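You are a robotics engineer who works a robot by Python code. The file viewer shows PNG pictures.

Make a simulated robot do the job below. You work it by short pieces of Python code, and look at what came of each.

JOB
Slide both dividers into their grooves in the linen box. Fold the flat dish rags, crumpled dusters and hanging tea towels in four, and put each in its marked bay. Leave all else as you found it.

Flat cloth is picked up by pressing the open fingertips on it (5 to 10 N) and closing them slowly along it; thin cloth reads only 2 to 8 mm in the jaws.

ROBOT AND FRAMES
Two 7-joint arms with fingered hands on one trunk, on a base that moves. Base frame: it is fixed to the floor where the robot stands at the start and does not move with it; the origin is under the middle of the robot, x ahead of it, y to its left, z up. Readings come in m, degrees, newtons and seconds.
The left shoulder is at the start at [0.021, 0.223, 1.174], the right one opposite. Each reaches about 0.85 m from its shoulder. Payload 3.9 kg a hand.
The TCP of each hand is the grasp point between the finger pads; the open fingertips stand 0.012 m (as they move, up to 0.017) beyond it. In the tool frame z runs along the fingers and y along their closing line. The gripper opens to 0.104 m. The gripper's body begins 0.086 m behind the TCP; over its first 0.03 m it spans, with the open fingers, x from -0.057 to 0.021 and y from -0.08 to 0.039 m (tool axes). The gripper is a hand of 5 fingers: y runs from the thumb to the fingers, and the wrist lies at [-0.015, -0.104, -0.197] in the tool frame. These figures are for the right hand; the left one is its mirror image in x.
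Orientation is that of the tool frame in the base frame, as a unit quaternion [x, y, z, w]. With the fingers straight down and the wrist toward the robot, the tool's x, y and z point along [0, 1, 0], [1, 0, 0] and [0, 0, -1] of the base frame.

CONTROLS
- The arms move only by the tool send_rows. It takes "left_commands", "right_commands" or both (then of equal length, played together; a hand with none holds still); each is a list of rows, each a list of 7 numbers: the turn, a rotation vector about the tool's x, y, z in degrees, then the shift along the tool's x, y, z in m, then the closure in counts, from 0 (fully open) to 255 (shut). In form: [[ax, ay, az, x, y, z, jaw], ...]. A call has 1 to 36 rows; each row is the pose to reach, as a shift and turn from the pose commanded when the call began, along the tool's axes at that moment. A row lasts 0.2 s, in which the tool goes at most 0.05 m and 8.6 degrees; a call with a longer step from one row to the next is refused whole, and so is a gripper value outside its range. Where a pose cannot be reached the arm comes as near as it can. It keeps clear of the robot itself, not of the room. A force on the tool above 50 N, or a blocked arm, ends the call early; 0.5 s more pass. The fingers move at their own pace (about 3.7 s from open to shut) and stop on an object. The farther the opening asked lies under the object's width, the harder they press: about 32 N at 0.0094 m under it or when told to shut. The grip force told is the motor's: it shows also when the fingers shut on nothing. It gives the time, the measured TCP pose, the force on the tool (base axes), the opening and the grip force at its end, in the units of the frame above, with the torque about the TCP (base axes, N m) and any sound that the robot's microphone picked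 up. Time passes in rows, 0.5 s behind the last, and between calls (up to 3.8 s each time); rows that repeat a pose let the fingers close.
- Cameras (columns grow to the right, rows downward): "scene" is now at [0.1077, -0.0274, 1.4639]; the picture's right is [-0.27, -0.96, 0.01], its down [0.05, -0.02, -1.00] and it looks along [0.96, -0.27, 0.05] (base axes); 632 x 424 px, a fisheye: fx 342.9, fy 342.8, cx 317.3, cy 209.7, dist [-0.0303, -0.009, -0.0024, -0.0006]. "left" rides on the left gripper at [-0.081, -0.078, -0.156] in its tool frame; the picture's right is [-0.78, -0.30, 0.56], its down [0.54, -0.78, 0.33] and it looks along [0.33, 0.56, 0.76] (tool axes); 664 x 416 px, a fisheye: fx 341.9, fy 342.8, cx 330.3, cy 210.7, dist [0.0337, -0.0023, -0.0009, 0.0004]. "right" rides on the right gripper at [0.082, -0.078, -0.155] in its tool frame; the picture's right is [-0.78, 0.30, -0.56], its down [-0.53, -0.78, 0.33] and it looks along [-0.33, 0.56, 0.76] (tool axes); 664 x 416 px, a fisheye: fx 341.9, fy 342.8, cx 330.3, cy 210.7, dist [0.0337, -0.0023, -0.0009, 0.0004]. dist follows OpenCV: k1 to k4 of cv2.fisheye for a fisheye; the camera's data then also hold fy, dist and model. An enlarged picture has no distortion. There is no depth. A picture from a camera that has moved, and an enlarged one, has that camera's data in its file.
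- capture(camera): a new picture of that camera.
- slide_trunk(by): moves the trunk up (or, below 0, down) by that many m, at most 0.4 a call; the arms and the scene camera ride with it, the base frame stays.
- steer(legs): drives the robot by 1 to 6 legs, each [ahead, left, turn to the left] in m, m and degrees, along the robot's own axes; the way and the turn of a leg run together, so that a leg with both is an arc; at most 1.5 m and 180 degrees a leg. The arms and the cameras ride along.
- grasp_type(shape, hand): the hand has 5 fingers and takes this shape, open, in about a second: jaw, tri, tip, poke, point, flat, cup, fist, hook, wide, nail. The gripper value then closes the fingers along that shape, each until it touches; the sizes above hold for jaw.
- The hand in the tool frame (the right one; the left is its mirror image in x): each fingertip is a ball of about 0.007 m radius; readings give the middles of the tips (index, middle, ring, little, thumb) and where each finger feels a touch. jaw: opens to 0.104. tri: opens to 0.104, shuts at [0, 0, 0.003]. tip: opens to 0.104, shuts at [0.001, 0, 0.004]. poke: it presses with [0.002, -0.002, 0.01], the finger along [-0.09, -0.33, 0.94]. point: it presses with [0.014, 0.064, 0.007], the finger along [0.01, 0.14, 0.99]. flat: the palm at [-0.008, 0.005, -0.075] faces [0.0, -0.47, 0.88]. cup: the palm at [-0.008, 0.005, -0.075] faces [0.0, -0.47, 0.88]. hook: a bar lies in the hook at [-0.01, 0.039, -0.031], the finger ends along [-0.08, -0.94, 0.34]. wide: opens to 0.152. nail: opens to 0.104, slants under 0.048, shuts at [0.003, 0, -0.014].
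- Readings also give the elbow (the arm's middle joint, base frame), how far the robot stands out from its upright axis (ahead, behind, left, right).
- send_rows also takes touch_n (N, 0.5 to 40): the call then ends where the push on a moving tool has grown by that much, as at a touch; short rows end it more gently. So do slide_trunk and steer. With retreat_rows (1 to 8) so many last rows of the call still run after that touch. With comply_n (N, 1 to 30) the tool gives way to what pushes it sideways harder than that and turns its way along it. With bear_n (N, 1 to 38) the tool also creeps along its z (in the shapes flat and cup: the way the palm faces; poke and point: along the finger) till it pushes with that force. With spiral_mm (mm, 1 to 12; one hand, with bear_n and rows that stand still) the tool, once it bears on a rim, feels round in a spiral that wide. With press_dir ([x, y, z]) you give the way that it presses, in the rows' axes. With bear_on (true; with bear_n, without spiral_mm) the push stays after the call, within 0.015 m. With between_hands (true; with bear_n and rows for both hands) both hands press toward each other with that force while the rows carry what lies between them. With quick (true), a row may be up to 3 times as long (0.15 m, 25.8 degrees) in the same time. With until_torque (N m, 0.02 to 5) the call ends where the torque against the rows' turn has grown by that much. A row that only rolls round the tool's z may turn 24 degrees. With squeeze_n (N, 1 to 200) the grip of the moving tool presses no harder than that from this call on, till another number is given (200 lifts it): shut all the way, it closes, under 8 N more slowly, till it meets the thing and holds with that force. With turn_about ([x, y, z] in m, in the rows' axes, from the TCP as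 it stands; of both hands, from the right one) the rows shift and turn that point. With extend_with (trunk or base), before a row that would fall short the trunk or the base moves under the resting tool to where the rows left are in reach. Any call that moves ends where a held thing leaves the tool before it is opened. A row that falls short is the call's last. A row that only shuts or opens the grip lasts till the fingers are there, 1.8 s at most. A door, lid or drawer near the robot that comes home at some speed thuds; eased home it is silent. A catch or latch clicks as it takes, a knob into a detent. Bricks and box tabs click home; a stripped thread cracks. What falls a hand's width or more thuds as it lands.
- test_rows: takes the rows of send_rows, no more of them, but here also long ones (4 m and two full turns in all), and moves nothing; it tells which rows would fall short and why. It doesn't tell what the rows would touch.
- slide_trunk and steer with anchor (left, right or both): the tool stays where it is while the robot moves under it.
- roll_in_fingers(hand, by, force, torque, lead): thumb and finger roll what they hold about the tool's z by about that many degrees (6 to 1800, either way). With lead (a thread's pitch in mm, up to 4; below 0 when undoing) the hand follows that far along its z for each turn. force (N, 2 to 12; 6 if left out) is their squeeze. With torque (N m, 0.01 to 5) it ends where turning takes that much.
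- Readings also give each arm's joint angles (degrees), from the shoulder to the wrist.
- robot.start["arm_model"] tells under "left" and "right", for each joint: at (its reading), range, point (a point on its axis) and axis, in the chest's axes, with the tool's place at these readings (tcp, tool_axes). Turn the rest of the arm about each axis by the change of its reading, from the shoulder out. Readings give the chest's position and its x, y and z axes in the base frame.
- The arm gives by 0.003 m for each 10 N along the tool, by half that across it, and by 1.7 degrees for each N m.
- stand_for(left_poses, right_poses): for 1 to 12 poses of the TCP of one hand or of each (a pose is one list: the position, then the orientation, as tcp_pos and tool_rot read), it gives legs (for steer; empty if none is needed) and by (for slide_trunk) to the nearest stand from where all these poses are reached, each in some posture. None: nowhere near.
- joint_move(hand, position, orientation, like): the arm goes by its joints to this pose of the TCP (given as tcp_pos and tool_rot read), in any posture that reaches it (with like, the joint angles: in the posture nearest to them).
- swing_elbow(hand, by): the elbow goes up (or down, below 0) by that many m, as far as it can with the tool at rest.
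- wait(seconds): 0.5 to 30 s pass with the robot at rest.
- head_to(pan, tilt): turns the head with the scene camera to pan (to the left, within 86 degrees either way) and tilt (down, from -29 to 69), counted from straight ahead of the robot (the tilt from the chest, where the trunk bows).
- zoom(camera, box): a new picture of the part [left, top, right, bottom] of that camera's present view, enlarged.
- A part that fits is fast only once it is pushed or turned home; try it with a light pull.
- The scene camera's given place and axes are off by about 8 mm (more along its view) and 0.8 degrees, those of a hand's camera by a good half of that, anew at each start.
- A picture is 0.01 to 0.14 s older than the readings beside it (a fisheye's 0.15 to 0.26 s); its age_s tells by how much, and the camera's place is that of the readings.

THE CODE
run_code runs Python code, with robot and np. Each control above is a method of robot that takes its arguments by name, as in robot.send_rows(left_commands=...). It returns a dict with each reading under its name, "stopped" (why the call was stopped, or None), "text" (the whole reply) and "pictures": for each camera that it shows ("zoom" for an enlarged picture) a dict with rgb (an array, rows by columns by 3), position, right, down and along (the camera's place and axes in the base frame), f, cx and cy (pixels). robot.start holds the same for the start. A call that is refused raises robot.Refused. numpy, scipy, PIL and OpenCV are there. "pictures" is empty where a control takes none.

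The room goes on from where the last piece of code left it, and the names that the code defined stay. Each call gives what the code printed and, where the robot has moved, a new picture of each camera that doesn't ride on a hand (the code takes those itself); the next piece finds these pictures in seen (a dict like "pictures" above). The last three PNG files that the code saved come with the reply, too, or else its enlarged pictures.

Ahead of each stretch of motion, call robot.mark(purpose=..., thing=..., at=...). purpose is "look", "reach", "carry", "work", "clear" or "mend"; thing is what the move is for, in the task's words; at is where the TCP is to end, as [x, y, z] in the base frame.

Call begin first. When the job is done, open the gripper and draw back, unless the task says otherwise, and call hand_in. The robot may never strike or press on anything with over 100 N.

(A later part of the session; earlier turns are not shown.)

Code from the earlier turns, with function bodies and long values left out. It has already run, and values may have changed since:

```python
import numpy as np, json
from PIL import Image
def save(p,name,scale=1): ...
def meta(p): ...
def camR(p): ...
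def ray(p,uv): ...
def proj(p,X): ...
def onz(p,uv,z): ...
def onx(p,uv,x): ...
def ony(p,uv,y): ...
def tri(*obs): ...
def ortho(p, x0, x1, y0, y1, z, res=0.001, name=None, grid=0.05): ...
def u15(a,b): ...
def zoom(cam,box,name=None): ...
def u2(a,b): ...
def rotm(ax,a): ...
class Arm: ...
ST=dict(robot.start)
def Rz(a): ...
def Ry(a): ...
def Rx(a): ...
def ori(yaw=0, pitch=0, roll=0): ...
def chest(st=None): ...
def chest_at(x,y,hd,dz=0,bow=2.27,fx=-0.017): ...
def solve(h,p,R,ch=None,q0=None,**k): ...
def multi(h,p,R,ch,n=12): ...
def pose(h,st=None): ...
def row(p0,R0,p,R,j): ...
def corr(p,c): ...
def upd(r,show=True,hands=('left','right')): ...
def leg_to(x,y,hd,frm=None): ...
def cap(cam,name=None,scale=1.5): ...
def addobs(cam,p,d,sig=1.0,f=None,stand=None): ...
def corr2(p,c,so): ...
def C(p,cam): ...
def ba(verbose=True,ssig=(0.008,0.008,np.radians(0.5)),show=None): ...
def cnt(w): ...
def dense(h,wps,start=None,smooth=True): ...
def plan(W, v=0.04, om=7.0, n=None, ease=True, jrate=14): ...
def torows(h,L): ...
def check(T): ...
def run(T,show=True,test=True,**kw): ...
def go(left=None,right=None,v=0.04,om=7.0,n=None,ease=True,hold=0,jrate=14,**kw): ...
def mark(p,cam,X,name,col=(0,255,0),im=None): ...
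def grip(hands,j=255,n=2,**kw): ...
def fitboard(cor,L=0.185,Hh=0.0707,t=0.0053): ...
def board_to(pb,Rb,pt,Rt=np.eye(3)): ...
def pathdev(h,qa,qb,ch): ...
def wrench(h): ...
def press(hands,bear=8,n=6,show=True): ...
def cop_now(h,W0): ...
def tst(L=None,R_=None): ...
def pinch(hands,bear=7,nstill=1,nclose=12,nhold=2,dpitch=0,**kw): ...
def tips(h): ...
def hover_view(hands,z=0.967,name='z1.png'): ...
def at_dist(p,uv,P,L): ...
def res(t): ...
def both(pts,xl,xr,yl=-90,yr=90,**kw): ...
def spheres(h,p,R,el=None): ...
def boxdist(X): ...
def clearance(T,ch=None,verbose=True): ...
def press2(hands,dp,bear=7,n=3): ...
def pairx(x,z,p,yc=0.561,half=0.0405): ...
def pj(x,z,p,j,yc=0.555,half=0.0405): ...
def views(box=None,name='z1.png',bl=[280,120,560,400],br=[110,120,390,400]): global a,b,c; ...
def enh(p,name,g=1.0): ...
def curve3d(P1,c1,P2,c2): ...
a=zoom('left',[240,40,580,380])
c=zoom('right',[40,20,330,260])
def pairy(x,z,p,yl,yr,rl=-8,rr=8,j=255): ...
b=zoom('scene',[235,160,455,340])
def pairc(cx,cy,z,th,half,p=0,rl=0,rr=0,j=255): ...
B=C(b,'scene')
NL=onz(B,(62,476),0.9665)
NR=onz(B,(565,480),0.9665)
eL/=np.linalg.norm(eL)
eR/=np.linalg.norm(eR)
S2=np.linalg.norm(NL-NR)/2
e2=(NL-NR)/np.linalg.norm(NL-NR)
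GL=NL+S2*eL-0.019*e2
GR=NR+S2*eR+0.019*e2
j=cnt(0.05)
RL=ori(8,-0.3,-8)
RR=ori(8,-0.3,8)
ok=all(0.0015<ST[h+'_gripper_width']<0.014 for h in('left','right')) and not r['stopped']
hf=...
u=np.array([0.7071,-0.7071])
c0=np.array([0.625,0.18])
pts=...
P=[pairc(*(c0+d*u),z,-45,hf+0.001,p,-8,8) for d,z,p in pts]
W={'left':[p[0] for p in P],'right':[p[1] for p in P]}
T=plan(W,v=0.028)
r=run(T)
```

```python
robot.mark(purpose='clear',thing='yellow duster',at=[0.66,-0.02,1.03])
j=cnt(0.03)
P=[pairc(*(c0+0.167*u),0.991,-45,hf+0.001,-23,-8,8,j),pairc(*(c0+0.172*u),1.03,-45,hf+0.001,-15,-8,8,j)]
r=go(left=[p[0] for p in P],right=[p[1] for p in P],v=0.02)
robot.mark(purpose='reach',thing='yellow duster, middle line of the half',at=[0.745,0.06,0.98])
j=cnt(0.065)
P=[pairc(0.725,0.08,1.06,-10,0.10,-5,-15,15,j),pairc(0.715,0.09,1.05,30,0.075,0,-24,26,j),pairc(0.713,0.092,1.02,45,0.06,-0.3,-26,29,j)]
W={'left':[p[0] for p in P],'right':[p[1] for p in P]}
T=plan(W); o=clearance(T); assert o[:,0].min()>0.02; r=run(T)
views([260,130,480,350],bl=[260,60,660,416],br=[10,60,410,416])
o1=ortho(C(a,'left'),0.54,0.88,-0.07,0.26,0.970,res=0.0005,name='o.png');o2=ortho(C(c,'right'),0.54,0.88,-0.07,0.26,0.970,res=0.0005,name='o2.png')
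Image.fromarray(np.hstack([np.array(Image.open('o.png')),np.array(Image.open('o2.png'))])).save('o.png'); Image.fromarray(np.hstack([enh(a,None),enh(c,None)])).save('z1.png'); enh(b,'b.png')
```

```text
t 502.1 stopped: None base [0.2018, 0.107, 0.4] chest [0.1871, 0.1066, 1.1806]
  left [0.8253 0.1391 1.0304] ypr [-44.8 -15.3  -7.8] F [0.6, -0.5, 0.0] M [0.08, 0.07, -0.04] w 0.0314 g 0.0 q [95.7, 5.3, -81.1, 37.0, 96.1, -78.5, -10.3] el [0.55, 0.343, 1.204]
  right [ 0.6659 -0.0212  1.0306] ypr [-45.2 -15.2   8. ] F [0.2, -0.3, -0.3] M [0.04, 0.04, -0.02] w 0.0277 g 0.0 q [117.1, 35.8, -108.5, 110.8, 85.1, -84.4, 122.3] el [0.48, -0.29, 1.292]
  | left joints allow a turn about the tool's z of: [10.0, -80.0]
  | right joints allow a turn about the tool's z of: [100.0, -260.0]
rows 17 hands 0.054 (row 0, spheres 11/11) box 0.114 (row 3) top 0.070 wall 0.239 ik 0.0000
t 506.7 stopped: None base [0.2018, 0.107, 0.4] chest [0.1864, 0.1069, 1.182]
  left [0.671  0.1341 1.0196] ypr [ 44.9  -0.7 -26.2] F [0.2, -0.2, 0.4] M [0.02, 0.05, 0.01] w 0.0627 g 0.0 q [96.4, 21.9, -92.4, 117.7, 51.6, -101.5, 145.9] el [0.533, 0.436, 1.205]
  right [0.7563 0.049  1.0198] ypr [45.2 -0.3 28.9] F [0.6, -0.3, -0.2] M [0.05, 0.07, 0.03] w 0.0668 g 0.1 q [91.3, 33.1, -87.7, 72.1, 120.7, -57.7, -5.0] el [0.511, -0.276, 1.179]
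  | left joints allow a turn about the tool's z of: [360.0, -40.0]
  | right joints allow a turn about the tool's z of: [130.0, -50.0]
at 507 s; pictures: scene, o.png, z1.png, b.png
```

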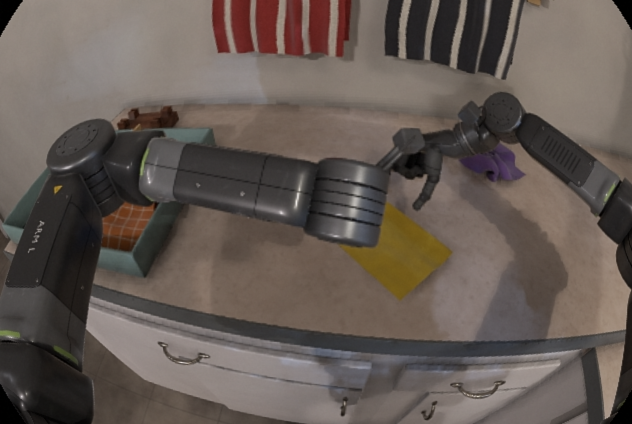

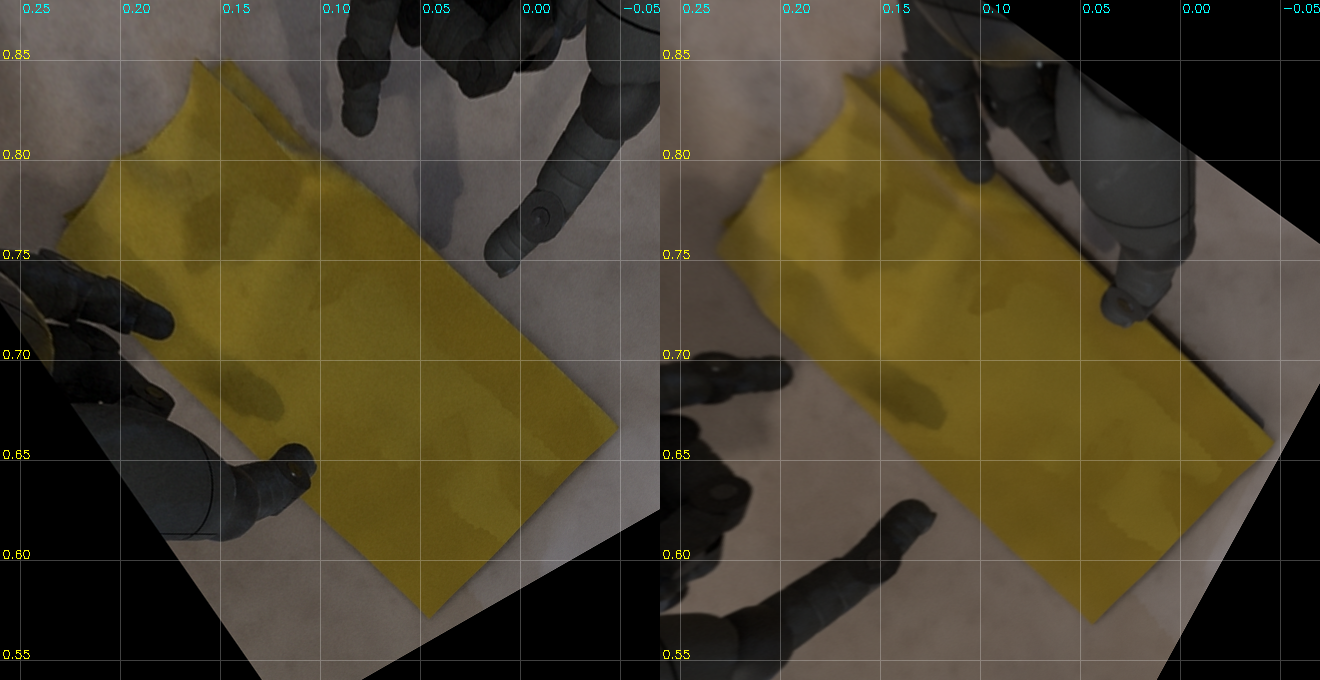

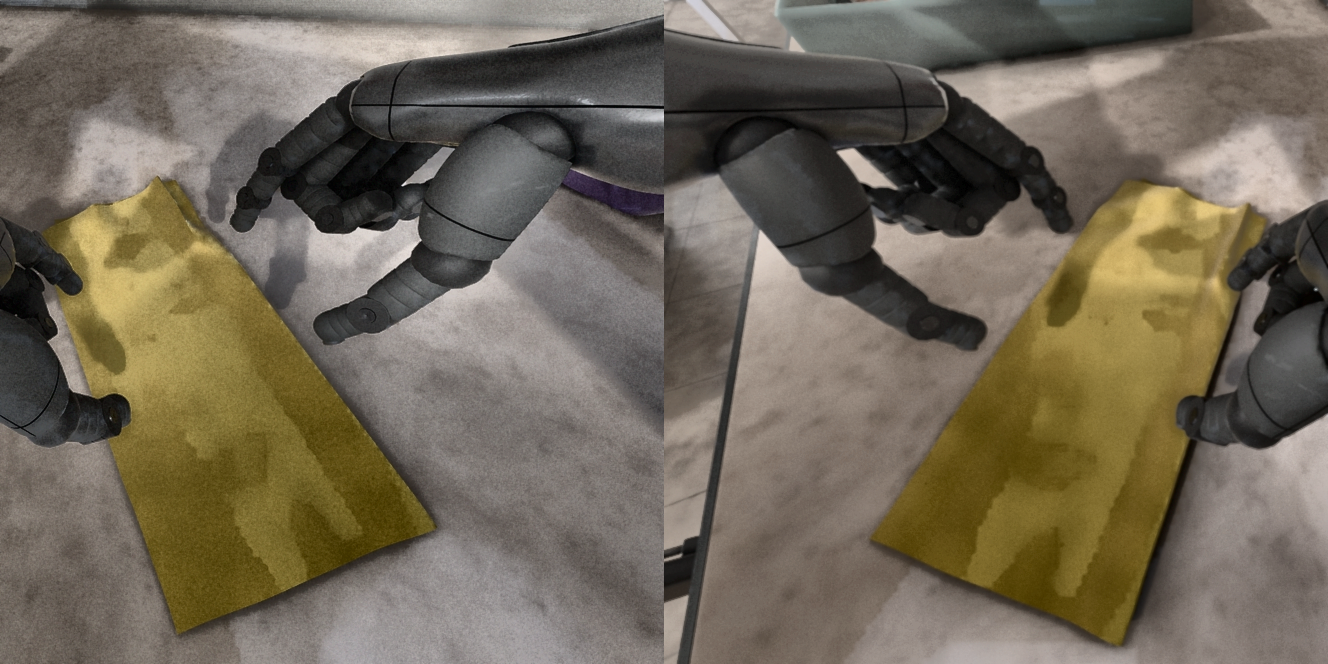

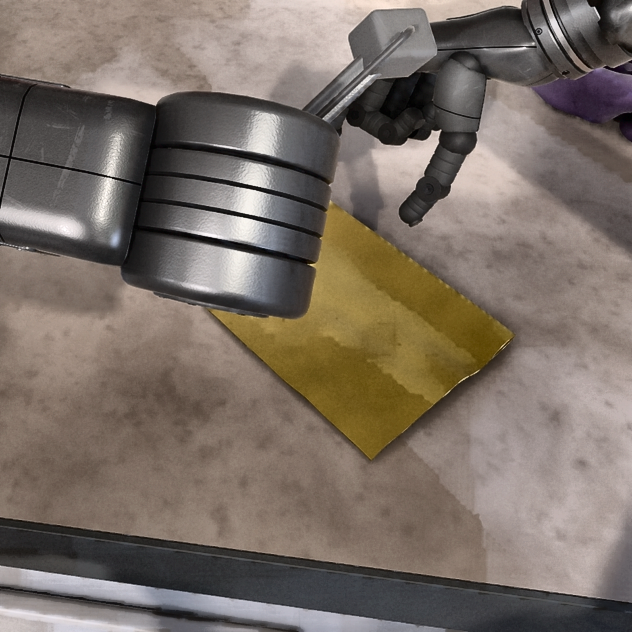

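```python
u2_=np.array([0.719,-0.695]); pl_=np.array([0.6855,0.116])-0.008*u2_; pr_=np.array([0.742,0.061])+0.008*u2_
RL=ori(45.7,-0.5,-26); RR=ori(45.7,-0.3,29)
r=go(left=[((*pl_,0.988),RL)],right=[((*pr_,0.988),RR)],v=0.02)
W0={h:wrench(h) for h in('left','right')}
robot.mark(purpose='work',thing='yellow duster, second fold',at=[0.742,0.061,0.978])
press2(['left','right'],{'left':0,'right':0},bear=8,n=7)
```

```text
t 507.9 stopped: None base [0.2018, 0.107, 0.4] chest [0.1865, 0.1068, 1.182]
  left [0.6799 0.1212 0.9877] ypr [ 45.9  -0.2 -26.1] F [-0.1, -0.2, 0.4] M [0.01, 0.02, 0.02] w 0.0627 g 0.1 q [92.9, 18.8, -95.0, 114.0, 47.4, -100.5, 147.5] el [0.539, 0.419, 1.185]
  right [0.7475 0.0554 0.9874] ypr [45.7 -0.4 29.1] F [0.6, -0.2, -0.2] M [0.03, 0.08, 0.04] w 0.0668 g 0.1 q [87.9, 33.4, -87.9, 74.2, 118.9, -54.7, -5.5] el [0.51, -0.278, 1.162]
  | left joints allow a turn about the tool's z of: [360.0, -40.0]
  | right joints allow a turn about the tool's z of: [140.0, -60.0]
t 509.9 stopped: None base [0.2017, 0.107, 0.4] chest [0.1846, 0.1067, 1.182]
  left [0.6841 0.1177 0.9785] ypr [ 45.9  -0.2 -26.3] F [-1.2, 1.3, 8.2] M [-0.02, 0.05, 0.01] w 0.0683 g 7.6 q [91.7, 18.2, -95.7, 112.4, 45.8, -99.4, 147.4] el [0.54, 0.416, 1.178]
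  right [0.7429 0.061  0.9778] ypr [45.7 -0.  29. ] F [1.2, -2.4, 7.3] M [-0.02, 0.11, 0.07] w 0.0646 g 0.0 q [86.7, 33.2, -88.0, 75.0, 118.0, -53.2, -5.1] el [0.51, -0.277, 1.156]
  | left_mean force: [-0.56, 0.39, 4.19]
  | right_mean force: [1.28, -1.08, 3.31]
  | right_touch: [-, -, -, -, [-0.0054, -0.0448, 0.0116]]
  | left joints allow a turn about the tool's z of: [360.0, -40.0]
  | right joints allow a turn about the tool's z of: [140.0, -60.0]
left F [-1.1  1.5  7.8] cop [ 0.0001 -0.0054]
right F [ 0.6 -2.2  7.5] cop [-0.0016 -0.0076]
at 510 s; pictures: scene
```

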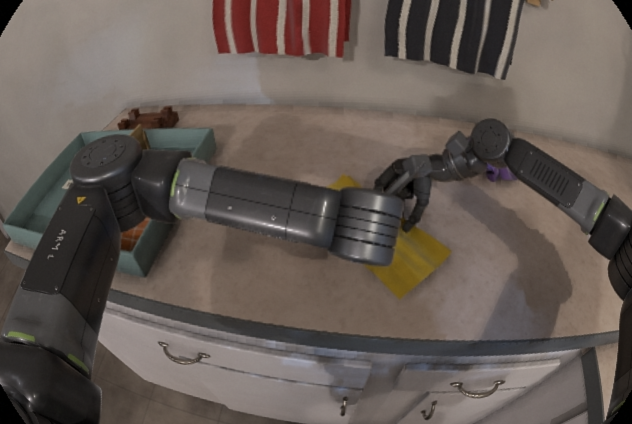

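```python
r=pinch(['left','right'],bear=8,nstill=1,nclose=12,nhold=2,dpitch={'left':-0.1,'right':-0.1},squeeze_n=15)
views(); Image.fromarray(np.hstack([enh(a,None),enh(c,None)])).save('z0.png')
ok=all(0.003<ST[h+'_gripper_width']<0.022 for h in('left','right')) and not r['stopped']
if ok:
    pl_,pr_=pose('left')[0],pose('right')[0]; cc=(pl_+pr_)/2; hf2=np.linalg.norm(pl_-pr_)/2+0.001; print(hf2)
    P=[pairc(cc[0],cc[1],1.04,45,hf2,0,-26,29),pairc(cc[0]-0.01,cc[1]+0.01,1.11,30,hf2,0,-26,29),pairc(0.68,0.12,1.145,0,hf2,0,-26,29)]
    W={'left':[p[0] for p in P],'right':[p[1] for p in P]}
    T=plan(W,v=0.028); o=clearance(T); r=run(T)
views([280,90,440,260]); Image.fromarray(np.hstack([enh(a,None),enh(c,None)])).save('z1.png'); enh(b,'b.png')
```

```text
t 519.0 stopped: None base [0.2017, 0.107, 0.4] chest [0.1843, 0.1068, 1.182]
  left [0.6854 0.1163 0.9764] ypr [ 46.   -0.1 -26.3] F [-1.3, 0.7, 7.9] M [0.02, 0.03, 0.02] w 0.0126 g 14.7 q [91.3, 17.9, -95.6, 111.9, 45.3, -99.4, 147.2] el [0.54, 0.414, 1.175]
  right [0.7412 0.0625 0.9765] ypr [45.7  0.  29.2] F [0.9, -1.7, 8.1] M [0.05, 0.08, 0.03] w 0.0101 g 15.6 q [86.4, 33.3, -87.8, 75.4, 117.5, -52.9, -4.7] el [0.51, -0.277, 1.154]
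  | left_mean force: [-0.21, 0.22, 8.43]
  | right_mean force: [0.85, -0.65, 8.29]
  | right_touch: [-, -, -, -, [-0.0036, -0.0089, 0.0094]]
  | left joints allow a turn about the tool's z of: [360.0, -40.0]
  | right joints allow a turn about the tool's z of: [140.0, -60.0]
left tips [-0.0016, 0.0106, 0.0025] [-0.0032, -0.0071, 0.0002]
right tips [0.0012, 0.0065, 0.0021] [0.0015, -0.0077, 0.0012]
0.039755935029360326
rows 11 hands 0.031 (row 0, spheres 11/11) box 0.097 (row 0) top 0.039 wall 0.311 ik 0.0000
t 522.5 stopped: None base [0.2018, 0.107, 0.4] chest [0.1858, 0.1075, 1.1815]
  left [0.6812 0.1593 1.1411] ypr [  0.2  -0.5 -26. ] F [0.2, -0.1, 0.2] M [0.03, 0.03, -0.01] w 0.009 g 15.3 q [101.2, 41.0, -76.0, 112.5, 74.6, -73.3, 83.4] el [0.478, 0.532, 1.227]
  right [0.6804 0.082  1.1397] ypr [-0.  -0.3 28.6] F [0.0, -0.2, -0.1] M [0.03, 0.03, -0.02] w 0.0039 g 7.3 q [121.0, 39.3, -101.2, 112.9, 80.5, -55.1, 92.1] el [0.461, -0.307, 1.306]
  | left joints allow a turn about the tool's z of: [210.0, -140.0]
  | right joints allow a turn about the tool's z of: [140.0, -210.0]
at 523 s; pictures: scene, z0.png, z1.png, b.png
```

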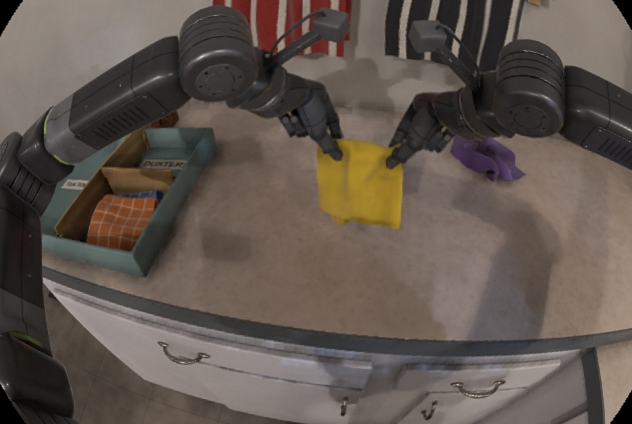

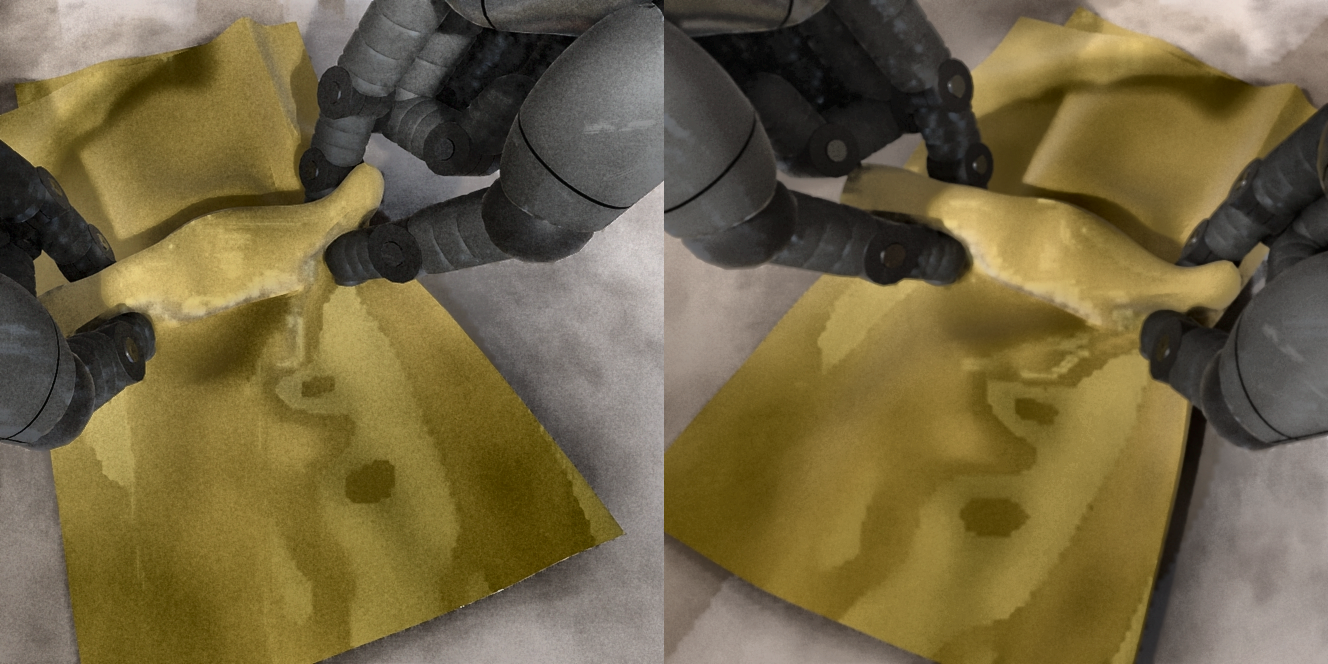

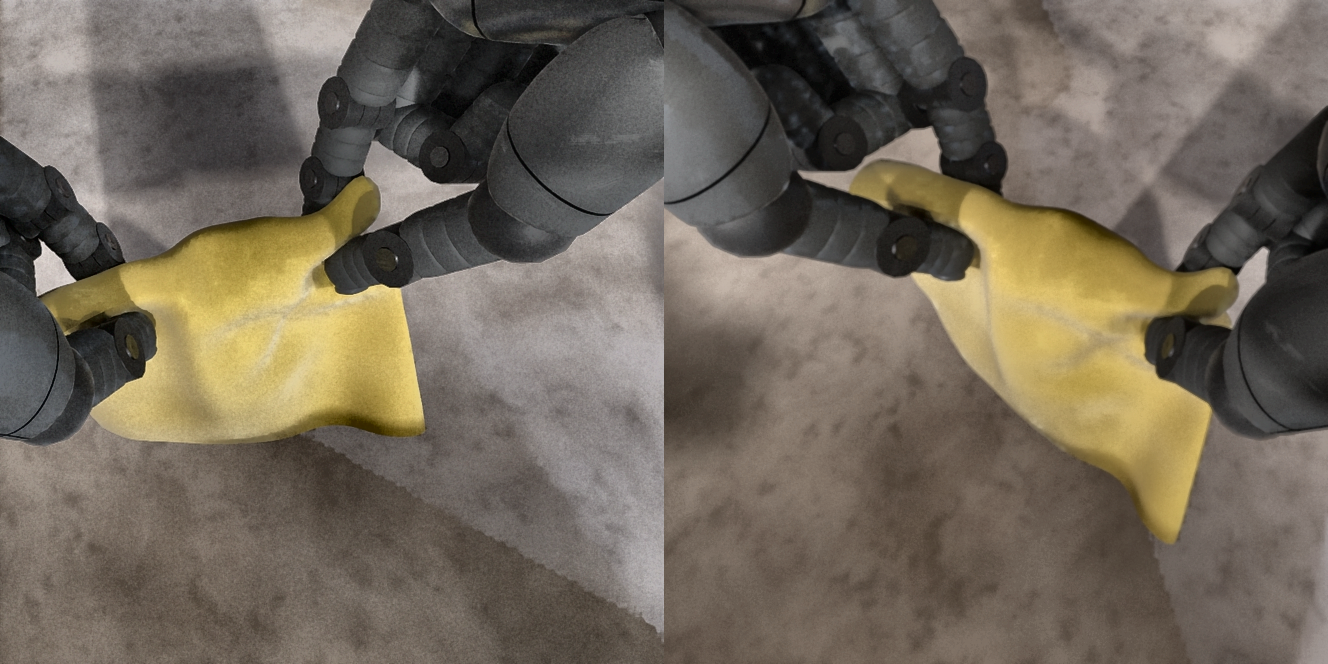

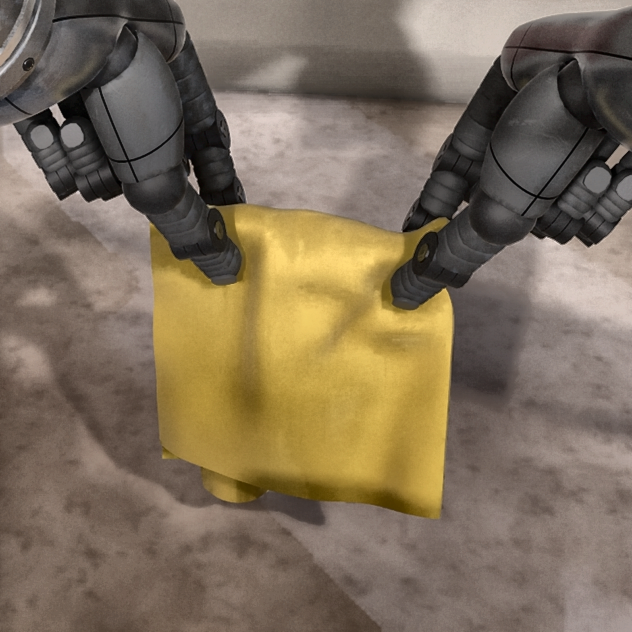

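```python
b2=zoom('scene',[310,185,380,245]); enh(b2,'b2.png')
B=C(b,'scene');A=C(a,'left');Rr=C(c,'right')
print(tri((B,(440,518)),(A,(424,434)),(Rr,(1168-664,543))))
print(onx(B,(162,458),0.68),onx(B,(235,502),0.68),onx(B,(235,502),0.70),onx(B,(235,502),0.72))
```

```text
(array([0.6284, 0.0641, 1.0594]), [0.0028, 0.0016, 0.0025])
[0.68   0.18   1.0273] [0.68   0.1455 1.003 ] [0.7    0.1466 0.982 ] [0.72   0.1478 0.9611]
at 523 s; pictures: b2.png
```

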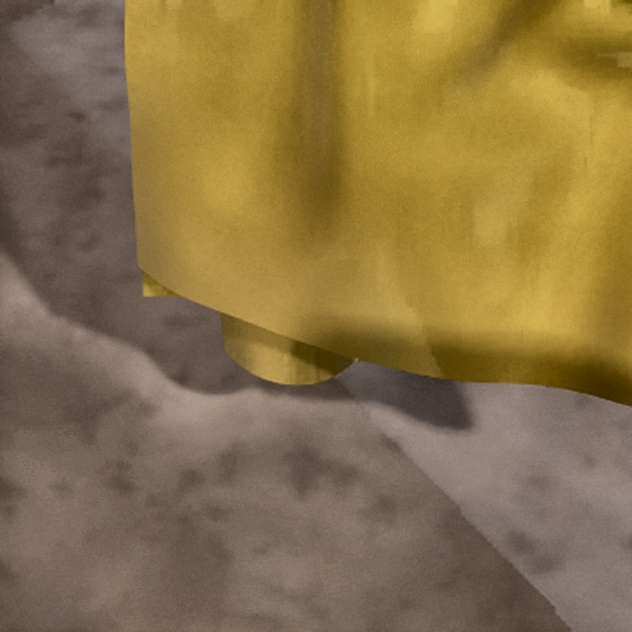

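```python
robot.mark(purpose='carry',thing='yellow duster to the DUSTERS bay',at=[0.85,0.515,1.04])
P=pairc(0.675,0.135,1.158,0,hf2,0,-26,29); r=go(left=[P[0]],right=[P[1]],v=0.02)
r=upd(robot.steer(legs=[leg_to(0.203,0.528,0)]))
path=[(0.728,1.112,-4),(0.78,1.08,-10),(0.825,1.058,-14),(0.85,1.04,-15)]
P=[pairc(x,0.552,z,0,hf2,p,-26,29) for x,z,p in path]
W={'left':[p[0] for p in P],'right':[p[1] for p in P]}
T=plan(W,v=0.025); o=clearance(T); assert o[:,3].min()>0.004; r=run(T)
views([290,110,420,230])
```

```text
t 524.0 stopped: None base [0.2018, 0.107, 0.4] chest [0.1857, 0.1077, 1.1815]
  left [0.6745 0.1753 1.1575] ypr [ -0.3  -0.  -25.9] F [0.2, -0.3, 0.2] M [0.05, 0.02, 0.01] w 0.009 g 15.0 q [102.4, 43.6, -74.2, 113.2, 77.4, -74.5, 81.0] el [0.468, 0.544, 1.232]
  right [0.6749 0.095  1.1578] ypr [ 0.   0.3 29.1] F [0.1, -0.1, -0.1] M [0.02, 0.05, -0.01] w 0.0039 g 6.5 q [122.4, 37.5, -99.5, 112.2, 81.9, -56.6, 93.2] el [0.462, -0.298, 1.315]
  | left joints allow a turn about the tool's z of: [210.0, -140.0]
  | right joints allow a turn about the tool's z of: [140.0, -220.0]
t 527.4 stopped: None base [0.2045, 0.5207, 0.6] chest [0.1856, 0.5264, 1.1815]
  left [0.6741 0.5955 1.157 ] ypr [ -0.   -0.2 -26. ] F [0.3, -0.3, 0.2] M [0.06, 0.04, 0.0] w 0.009 g 14.4 q [102.4, 43.5, -74.2, 113.2, 77.4, -74.5, 81.0] el [0.4659, 0.962, 1.232]
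  right [0.6749 0.5157 1.1577] ypr [ 0.2  0.1 29.1] F [0.4, -0.2, 0.0] M [0.02, 0.09, 0.01] w 0.0039 g 6.8 q [122.4, 37.4, -99.5, 112.2, 81.9, -56.6, 93.3] el [0.464, 0.121, 1.315]
rows 11 hands 0.031 (row 6, spheres 11/11) box 0.010 (row 10) top 0.079 wall 0.223 ik 0.0000
t 530.4 stopped: None base [0.2045, 0.5208, 0.6] chest [0.1873, 0.5256, 1.1814]
  left [0.8501 0.5909 1.0405] ypr [  0.  -14.9 -26.2] F [0.3, -0.2, 0.1] M [0.05, 0.04, -0.02] w 0.0089 g 15.2 q [91.7, 20.5, -77.7, 57.1, 86.5, -68.1, 46.9] el [0.535, 0.848, 1.184]
  right [0.8499 0.5117 1.0398] ypr [  0.2 -15.   29.4] F [0.4, -0.3, 0.1] M [0.02, 0.08, 0.01] w 0.0039 g 6.7 q [99.7, 17.6, -96.2, 56.8, 101.6, -56.7, 51.4] el [0.542, 0.225, 1.221]
  | left joints allow a turn about the tool's z of: [60.0, -50.0]
  | right joints allow a turn about the tool's z of: [50.0, -60.0]
at 530 s; pictures: scene, z1.png, b.png
```

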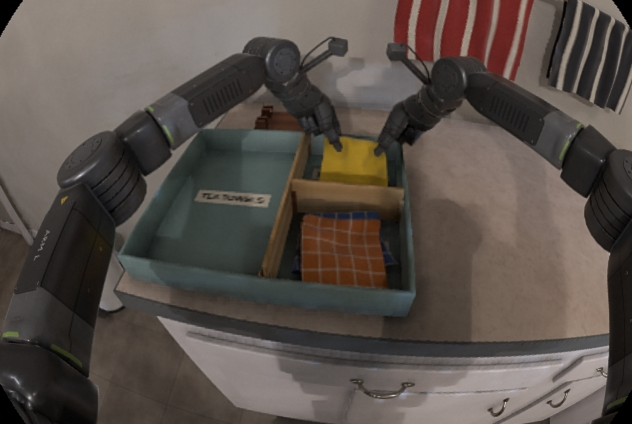

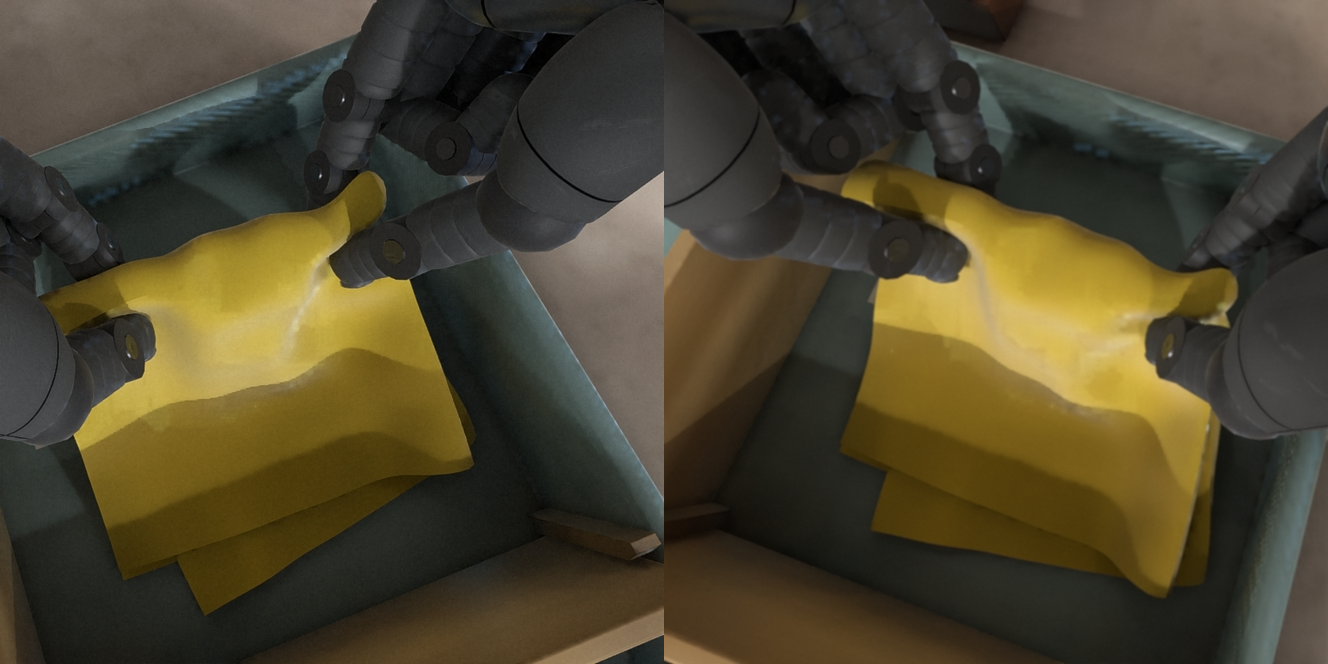

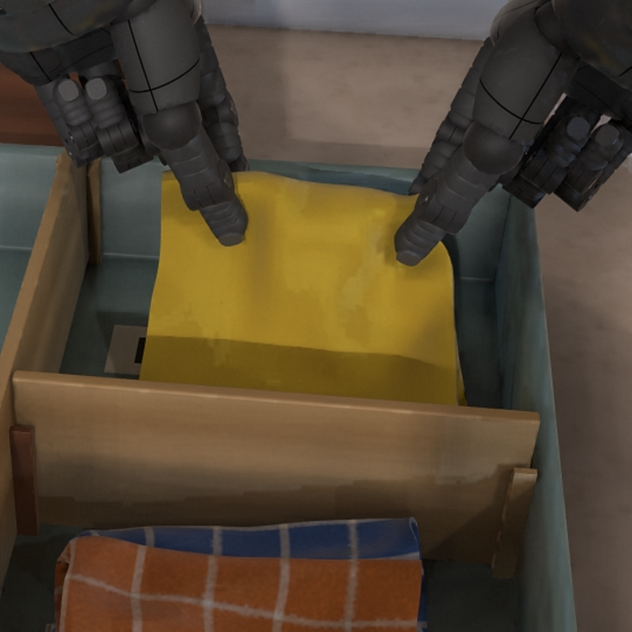

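```python
robot.mark(purpose='clear',thing='yellow duster',at=[0.85,0.51,1.10])
j=cnt(0.032)
path=[(0.85,1.04,-15,cnt(0.012)),(0.856,1.044,-15,j),(0.85,1.10,-8,j)]
P=[pairc(x,0.552,z,0,hf2,p,-26,29,jj) for x,z,p,jj in path]
W={'left':[p[0] for p in P],'right':[p[1] for p in P]}
T=plan(W,v=0.02); o=clearance(T); r=run(T)
views([290,110,420,230]); Image.fromarray(np.hstack([enh(a,None),enh(c,None)])).save('z1.png'); o=ortho(C(a,'left'),0.72,0.94,0.45,0.67,0.982,res=0.0004,name='o.png')
```

```text
rows 11 hands 0.031 (row 7, spheres 11/11) box 0.010 (row 2) top 0.078 wall 0.217 ik 0.0000
t 534.1 stopped: None base [0.2045, 0.5208, 0.6] chest [0.1874, 0.5256, 1.1809]
  left [0.8499 0.5911 1.1004] ypr [ -0.1  -8.2 -25.8] F [0.3, -0.4, 0.3] M [0.05, 0.05, -0.02] w 0.0337 g 0.0 q [96.1, 22.8, -76.0, 62.8, 83.5, -68.4, 49.7] el [0.53, 0.86, 1.207]
  right [0.8494 0.5117 1.1007] ypr [-0.3 -8.1 28.7] F [0.2, -0.3, 0.0] M [0.04, 0.04, 0.0] w 0.033 g 0.0 q [106.7, 19.9, -98.0, 63.1, 99.1, -54.9, 56.4] el [0.532, 0.212, 1.257]
  | left joints allow a turn about the tool's z of: [70.0, -60.0]
  | right joints allow a turn about the tool's z of: [50.0, -70.0]
at 534 s; pictures: scene, b.png, z1.png, o.png
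```

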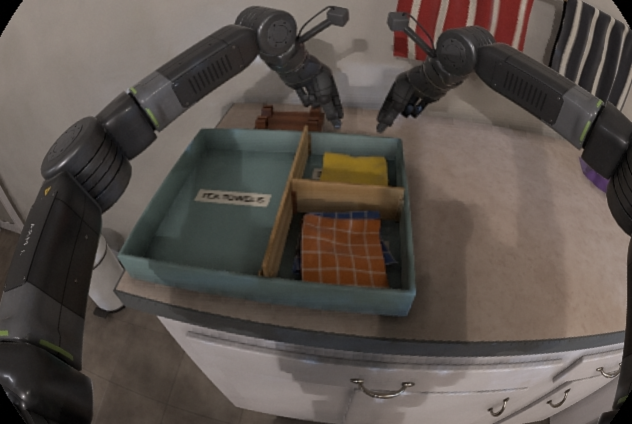

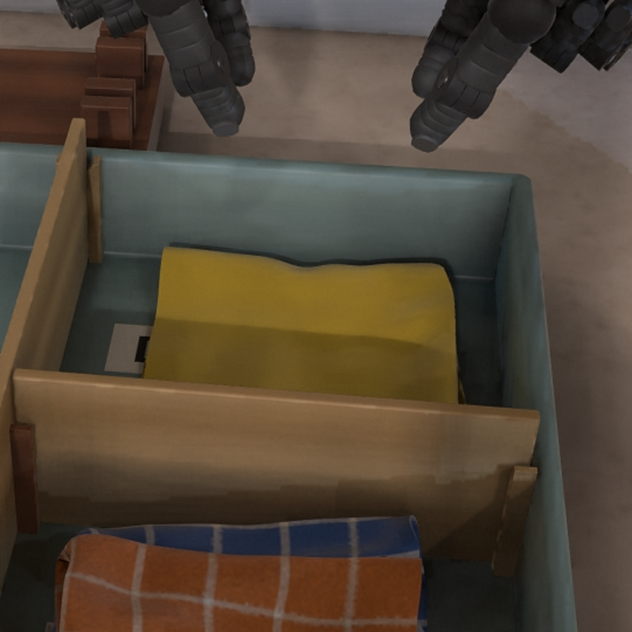

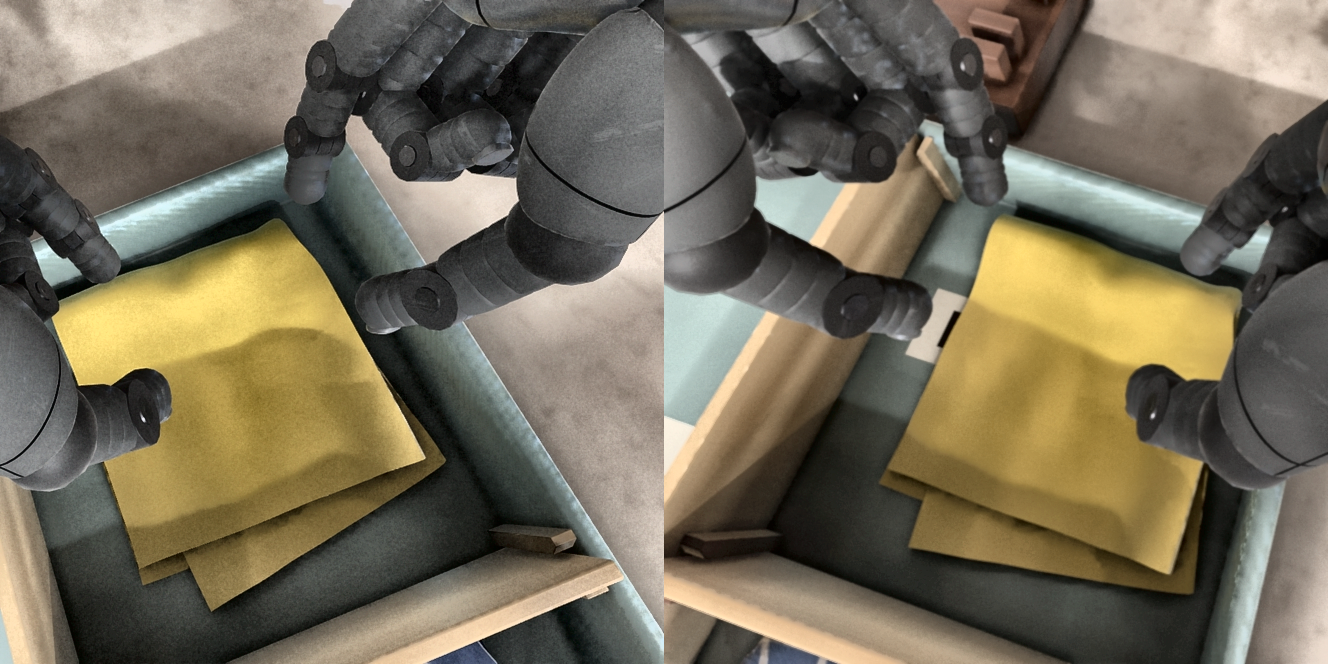

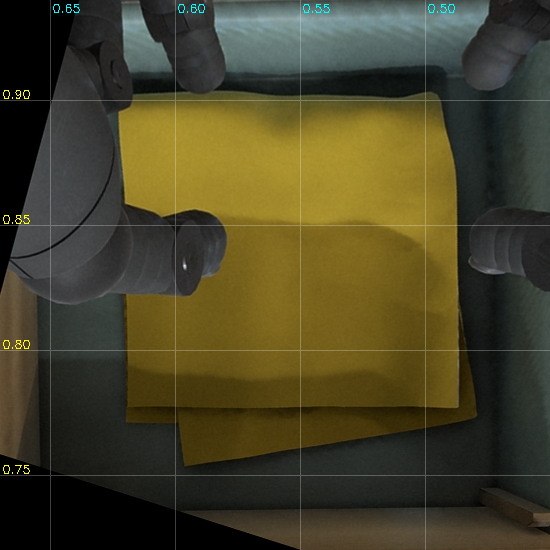

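```python
robot.mark(purpose='reach',thing='purple duster',at=[0.93,-0.26,0.98])
r=upd(robot.steer(legs=[leg_to(0.205,-0.025,0)]))
s=cap('scene','s.png',2); a=cap('left','l.png',1.5); c=cap('right','c.png',1.5)
```

```text
t 537.8 stopped: None base [0.201, -0.0127, -0.7] chest [0.1833, -0.0167, 1.1809]
  left [0.8472 0.0341 1.0999] ypr [ -1.5  -8.2 -25.8] F [0.2, -0.3, 0.3] M [0.06, 0.03, -0.02] w 0.0337 g 0.0 q [96.0, 22.8, -76.1, 62.8, 83.4, -68.4, 49.7] el [0.533, 0.311, 1.207]
  right [ 0.8449 -0.0455  1.1009] ypr [-1.7 -8.1 28.8] F [0.3, -0.2, 0.0] M [0.02, 0.07, 0.0] w 0.033 g 0.0 q [106.7, 19.9, -98.0, 63.1, 99.1, -54.9, 56.4] el [0.521, -0.337, 1.257]
at 538 s; pictures: scene, s.png, l.png, c.png
```

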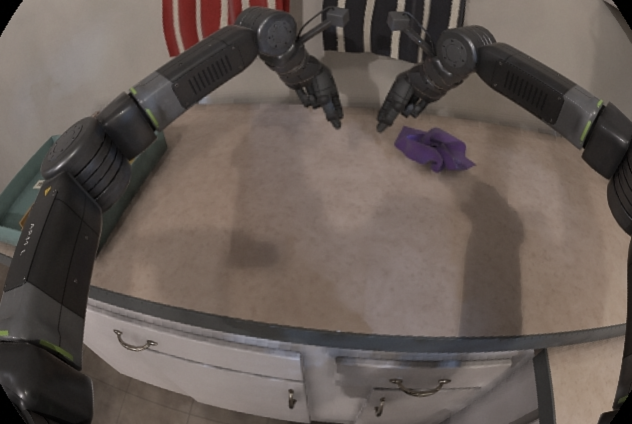

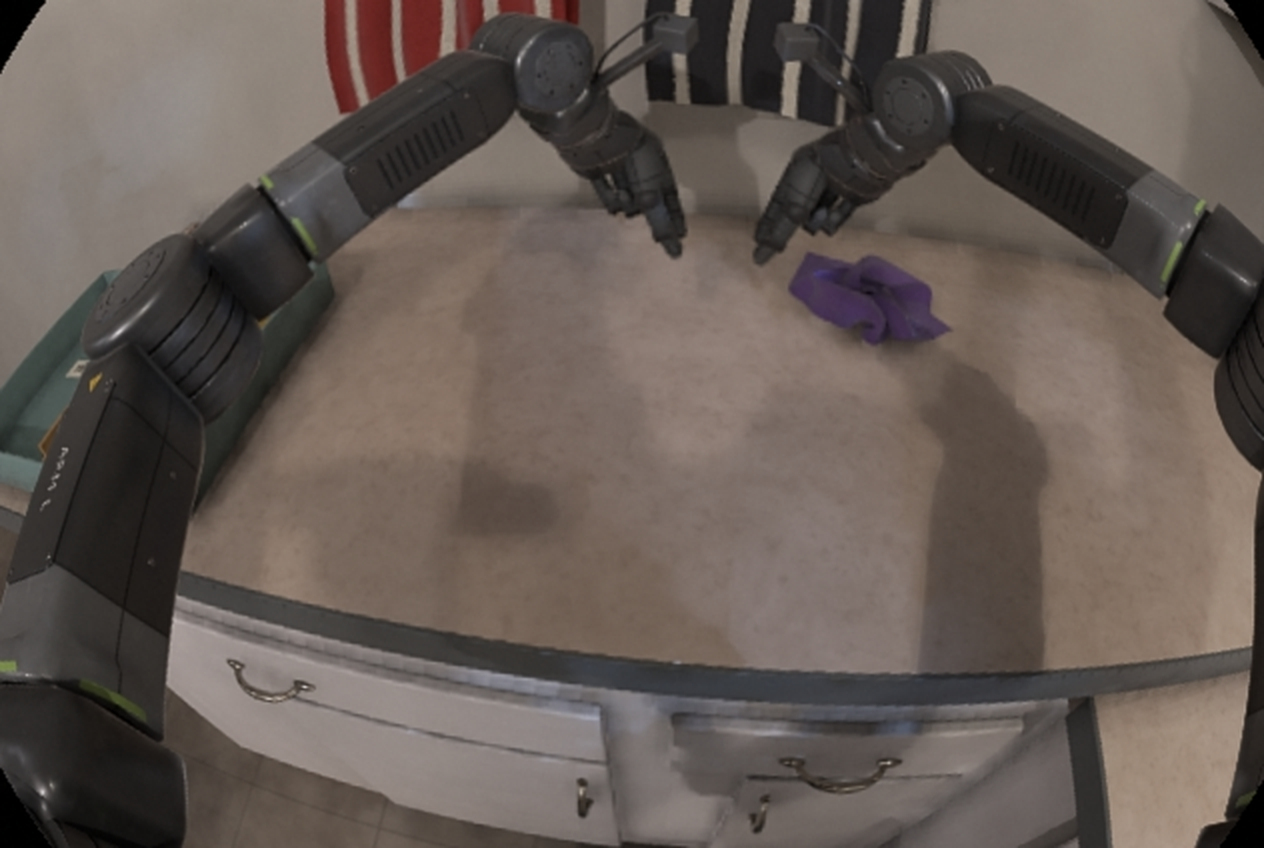

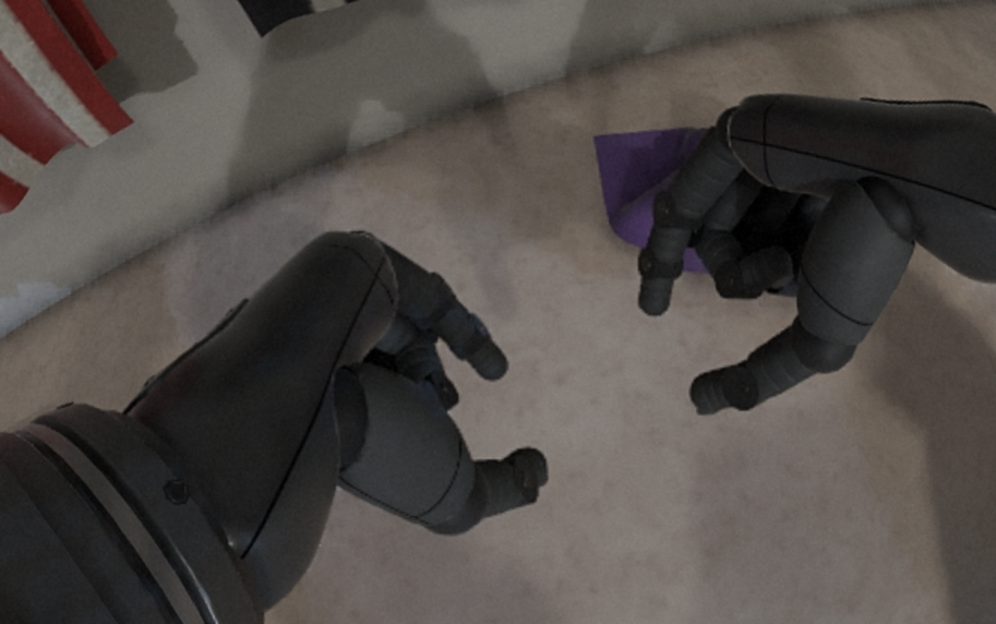

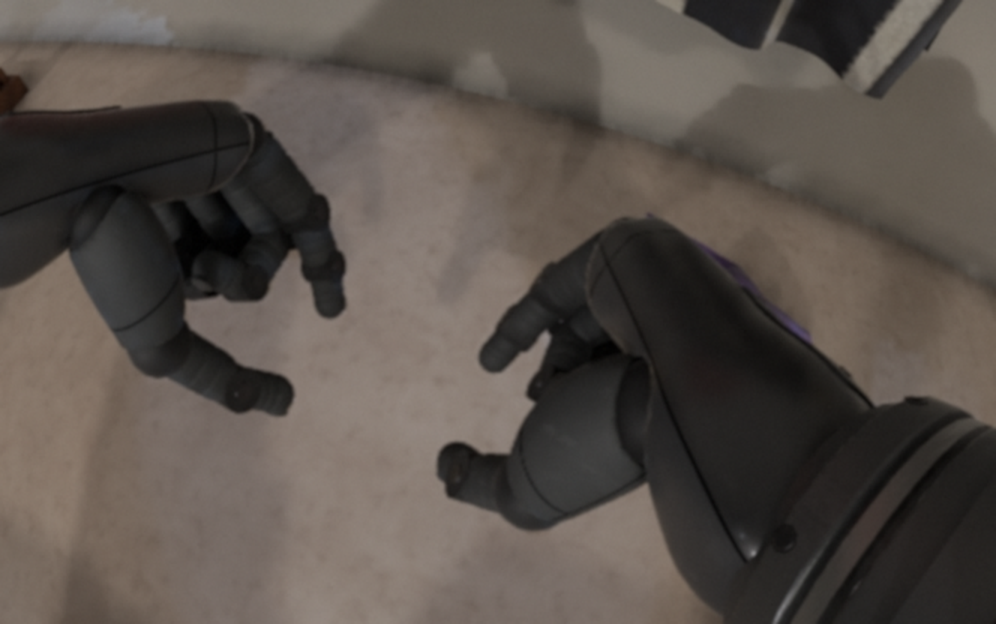

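```python
j=cnt(0.03)
r=go(right=[((0.86,-0.18,1.09),ori(0,0,12),j),((0.895,-0.285,1.05),ori(0,0,3),j)],v=0.04)
def enh2(p,name=None,gain=1.6):
    im=np.clip(np.asarray(p['rgb']).astype(float)*gain,0,255).astype(np.uint8); return enh({'rgb':im},name)
b=zoom('scene',[388,110,484,195]); enh2(b,'b.png'); c=zoom('right',[150,40,400,290]); enh2(c,'c.png'); a=zoom('left',[380,40,580,220]); enh2(a,'a.png')
```

```text
t 540.2 stopped: None base [0.201, -0.0128, -0.7] chest [0.1833, -0.017, 1.181]
  right [ 0.8948 -0.2857  1.0499] ypr [0.1 0.1 3.2] F [0.2, 0.0, 0.0] M [0.0, 0.04, -0.03] w 0.0301 g 0.0 q [105.2, 31.7, -104.5, 54.6, 91.3, -54.9, 25.4] el [0.497, -0.4, 1.241]
  | right joints allow a turn about the tool's z of: [60.0, -40.0]
at 540 s; pictures: scene, b.png, c.png, a.png
```

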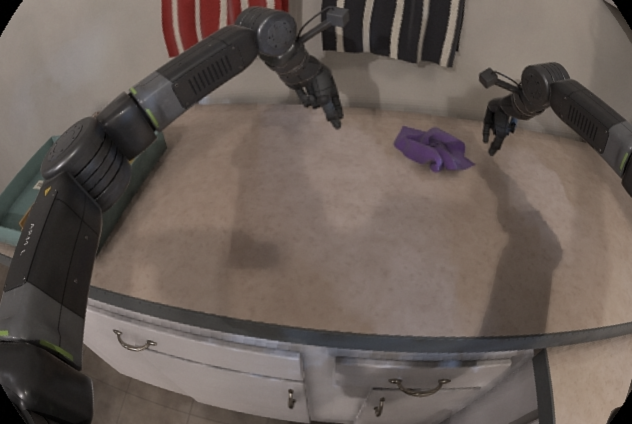

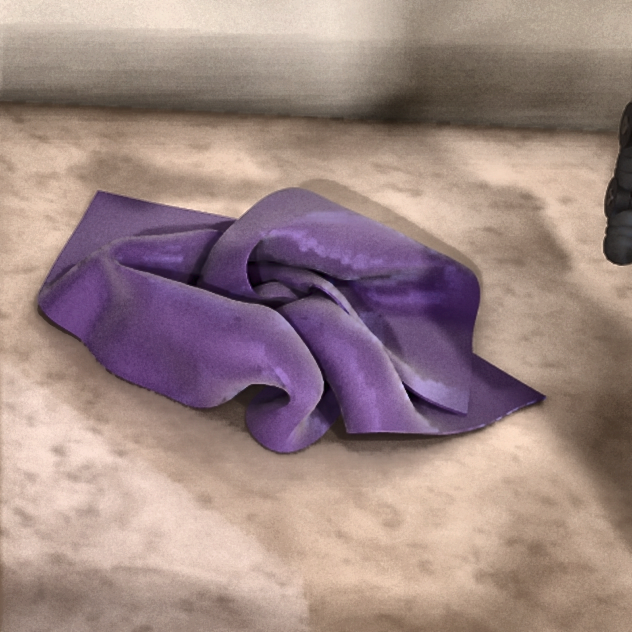

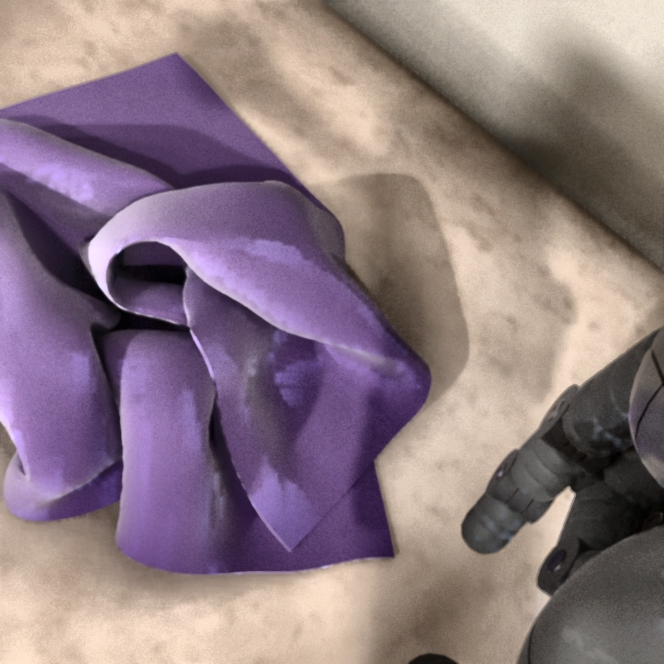

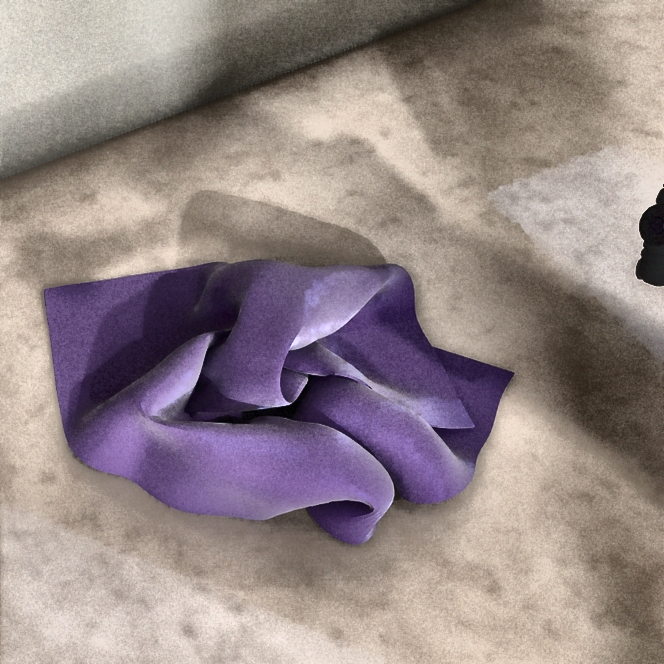

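```python
B=C(b,'scene');A=C(a,'left');Rr=C(c,'right')
K2=tri((B,(545,398)),(A,(515,373)),(Rr,(393,556))); K3=tri((B,(466,414)),(A,(473,429)),(Rr,(291,550))); K1=tri((B,(98,191)),(A,(45,290)),(Rr,(177,53))); print(K1,K2,K3)
o=ortho(Rr,0.86,1.10,-0.32,-0.08,0.968,res=0.0004,name='o.png'); enh2({'rgb':np.array(Image.open('o.png'))},'o.png')
```

```text
(array([ 1.0715, -0.1196,  0.9701]), [0.0007, 0.0005, 0.0004]) (array([ 0.9314, -0.2843,  0.9683]), [0.0007, 0.0011, 0.0013]) (array([ 0.9139, -0.2503,  0.9698]), [0.0013, 0.0013, 0.0012])
at 540 s; pictures: o.png
```

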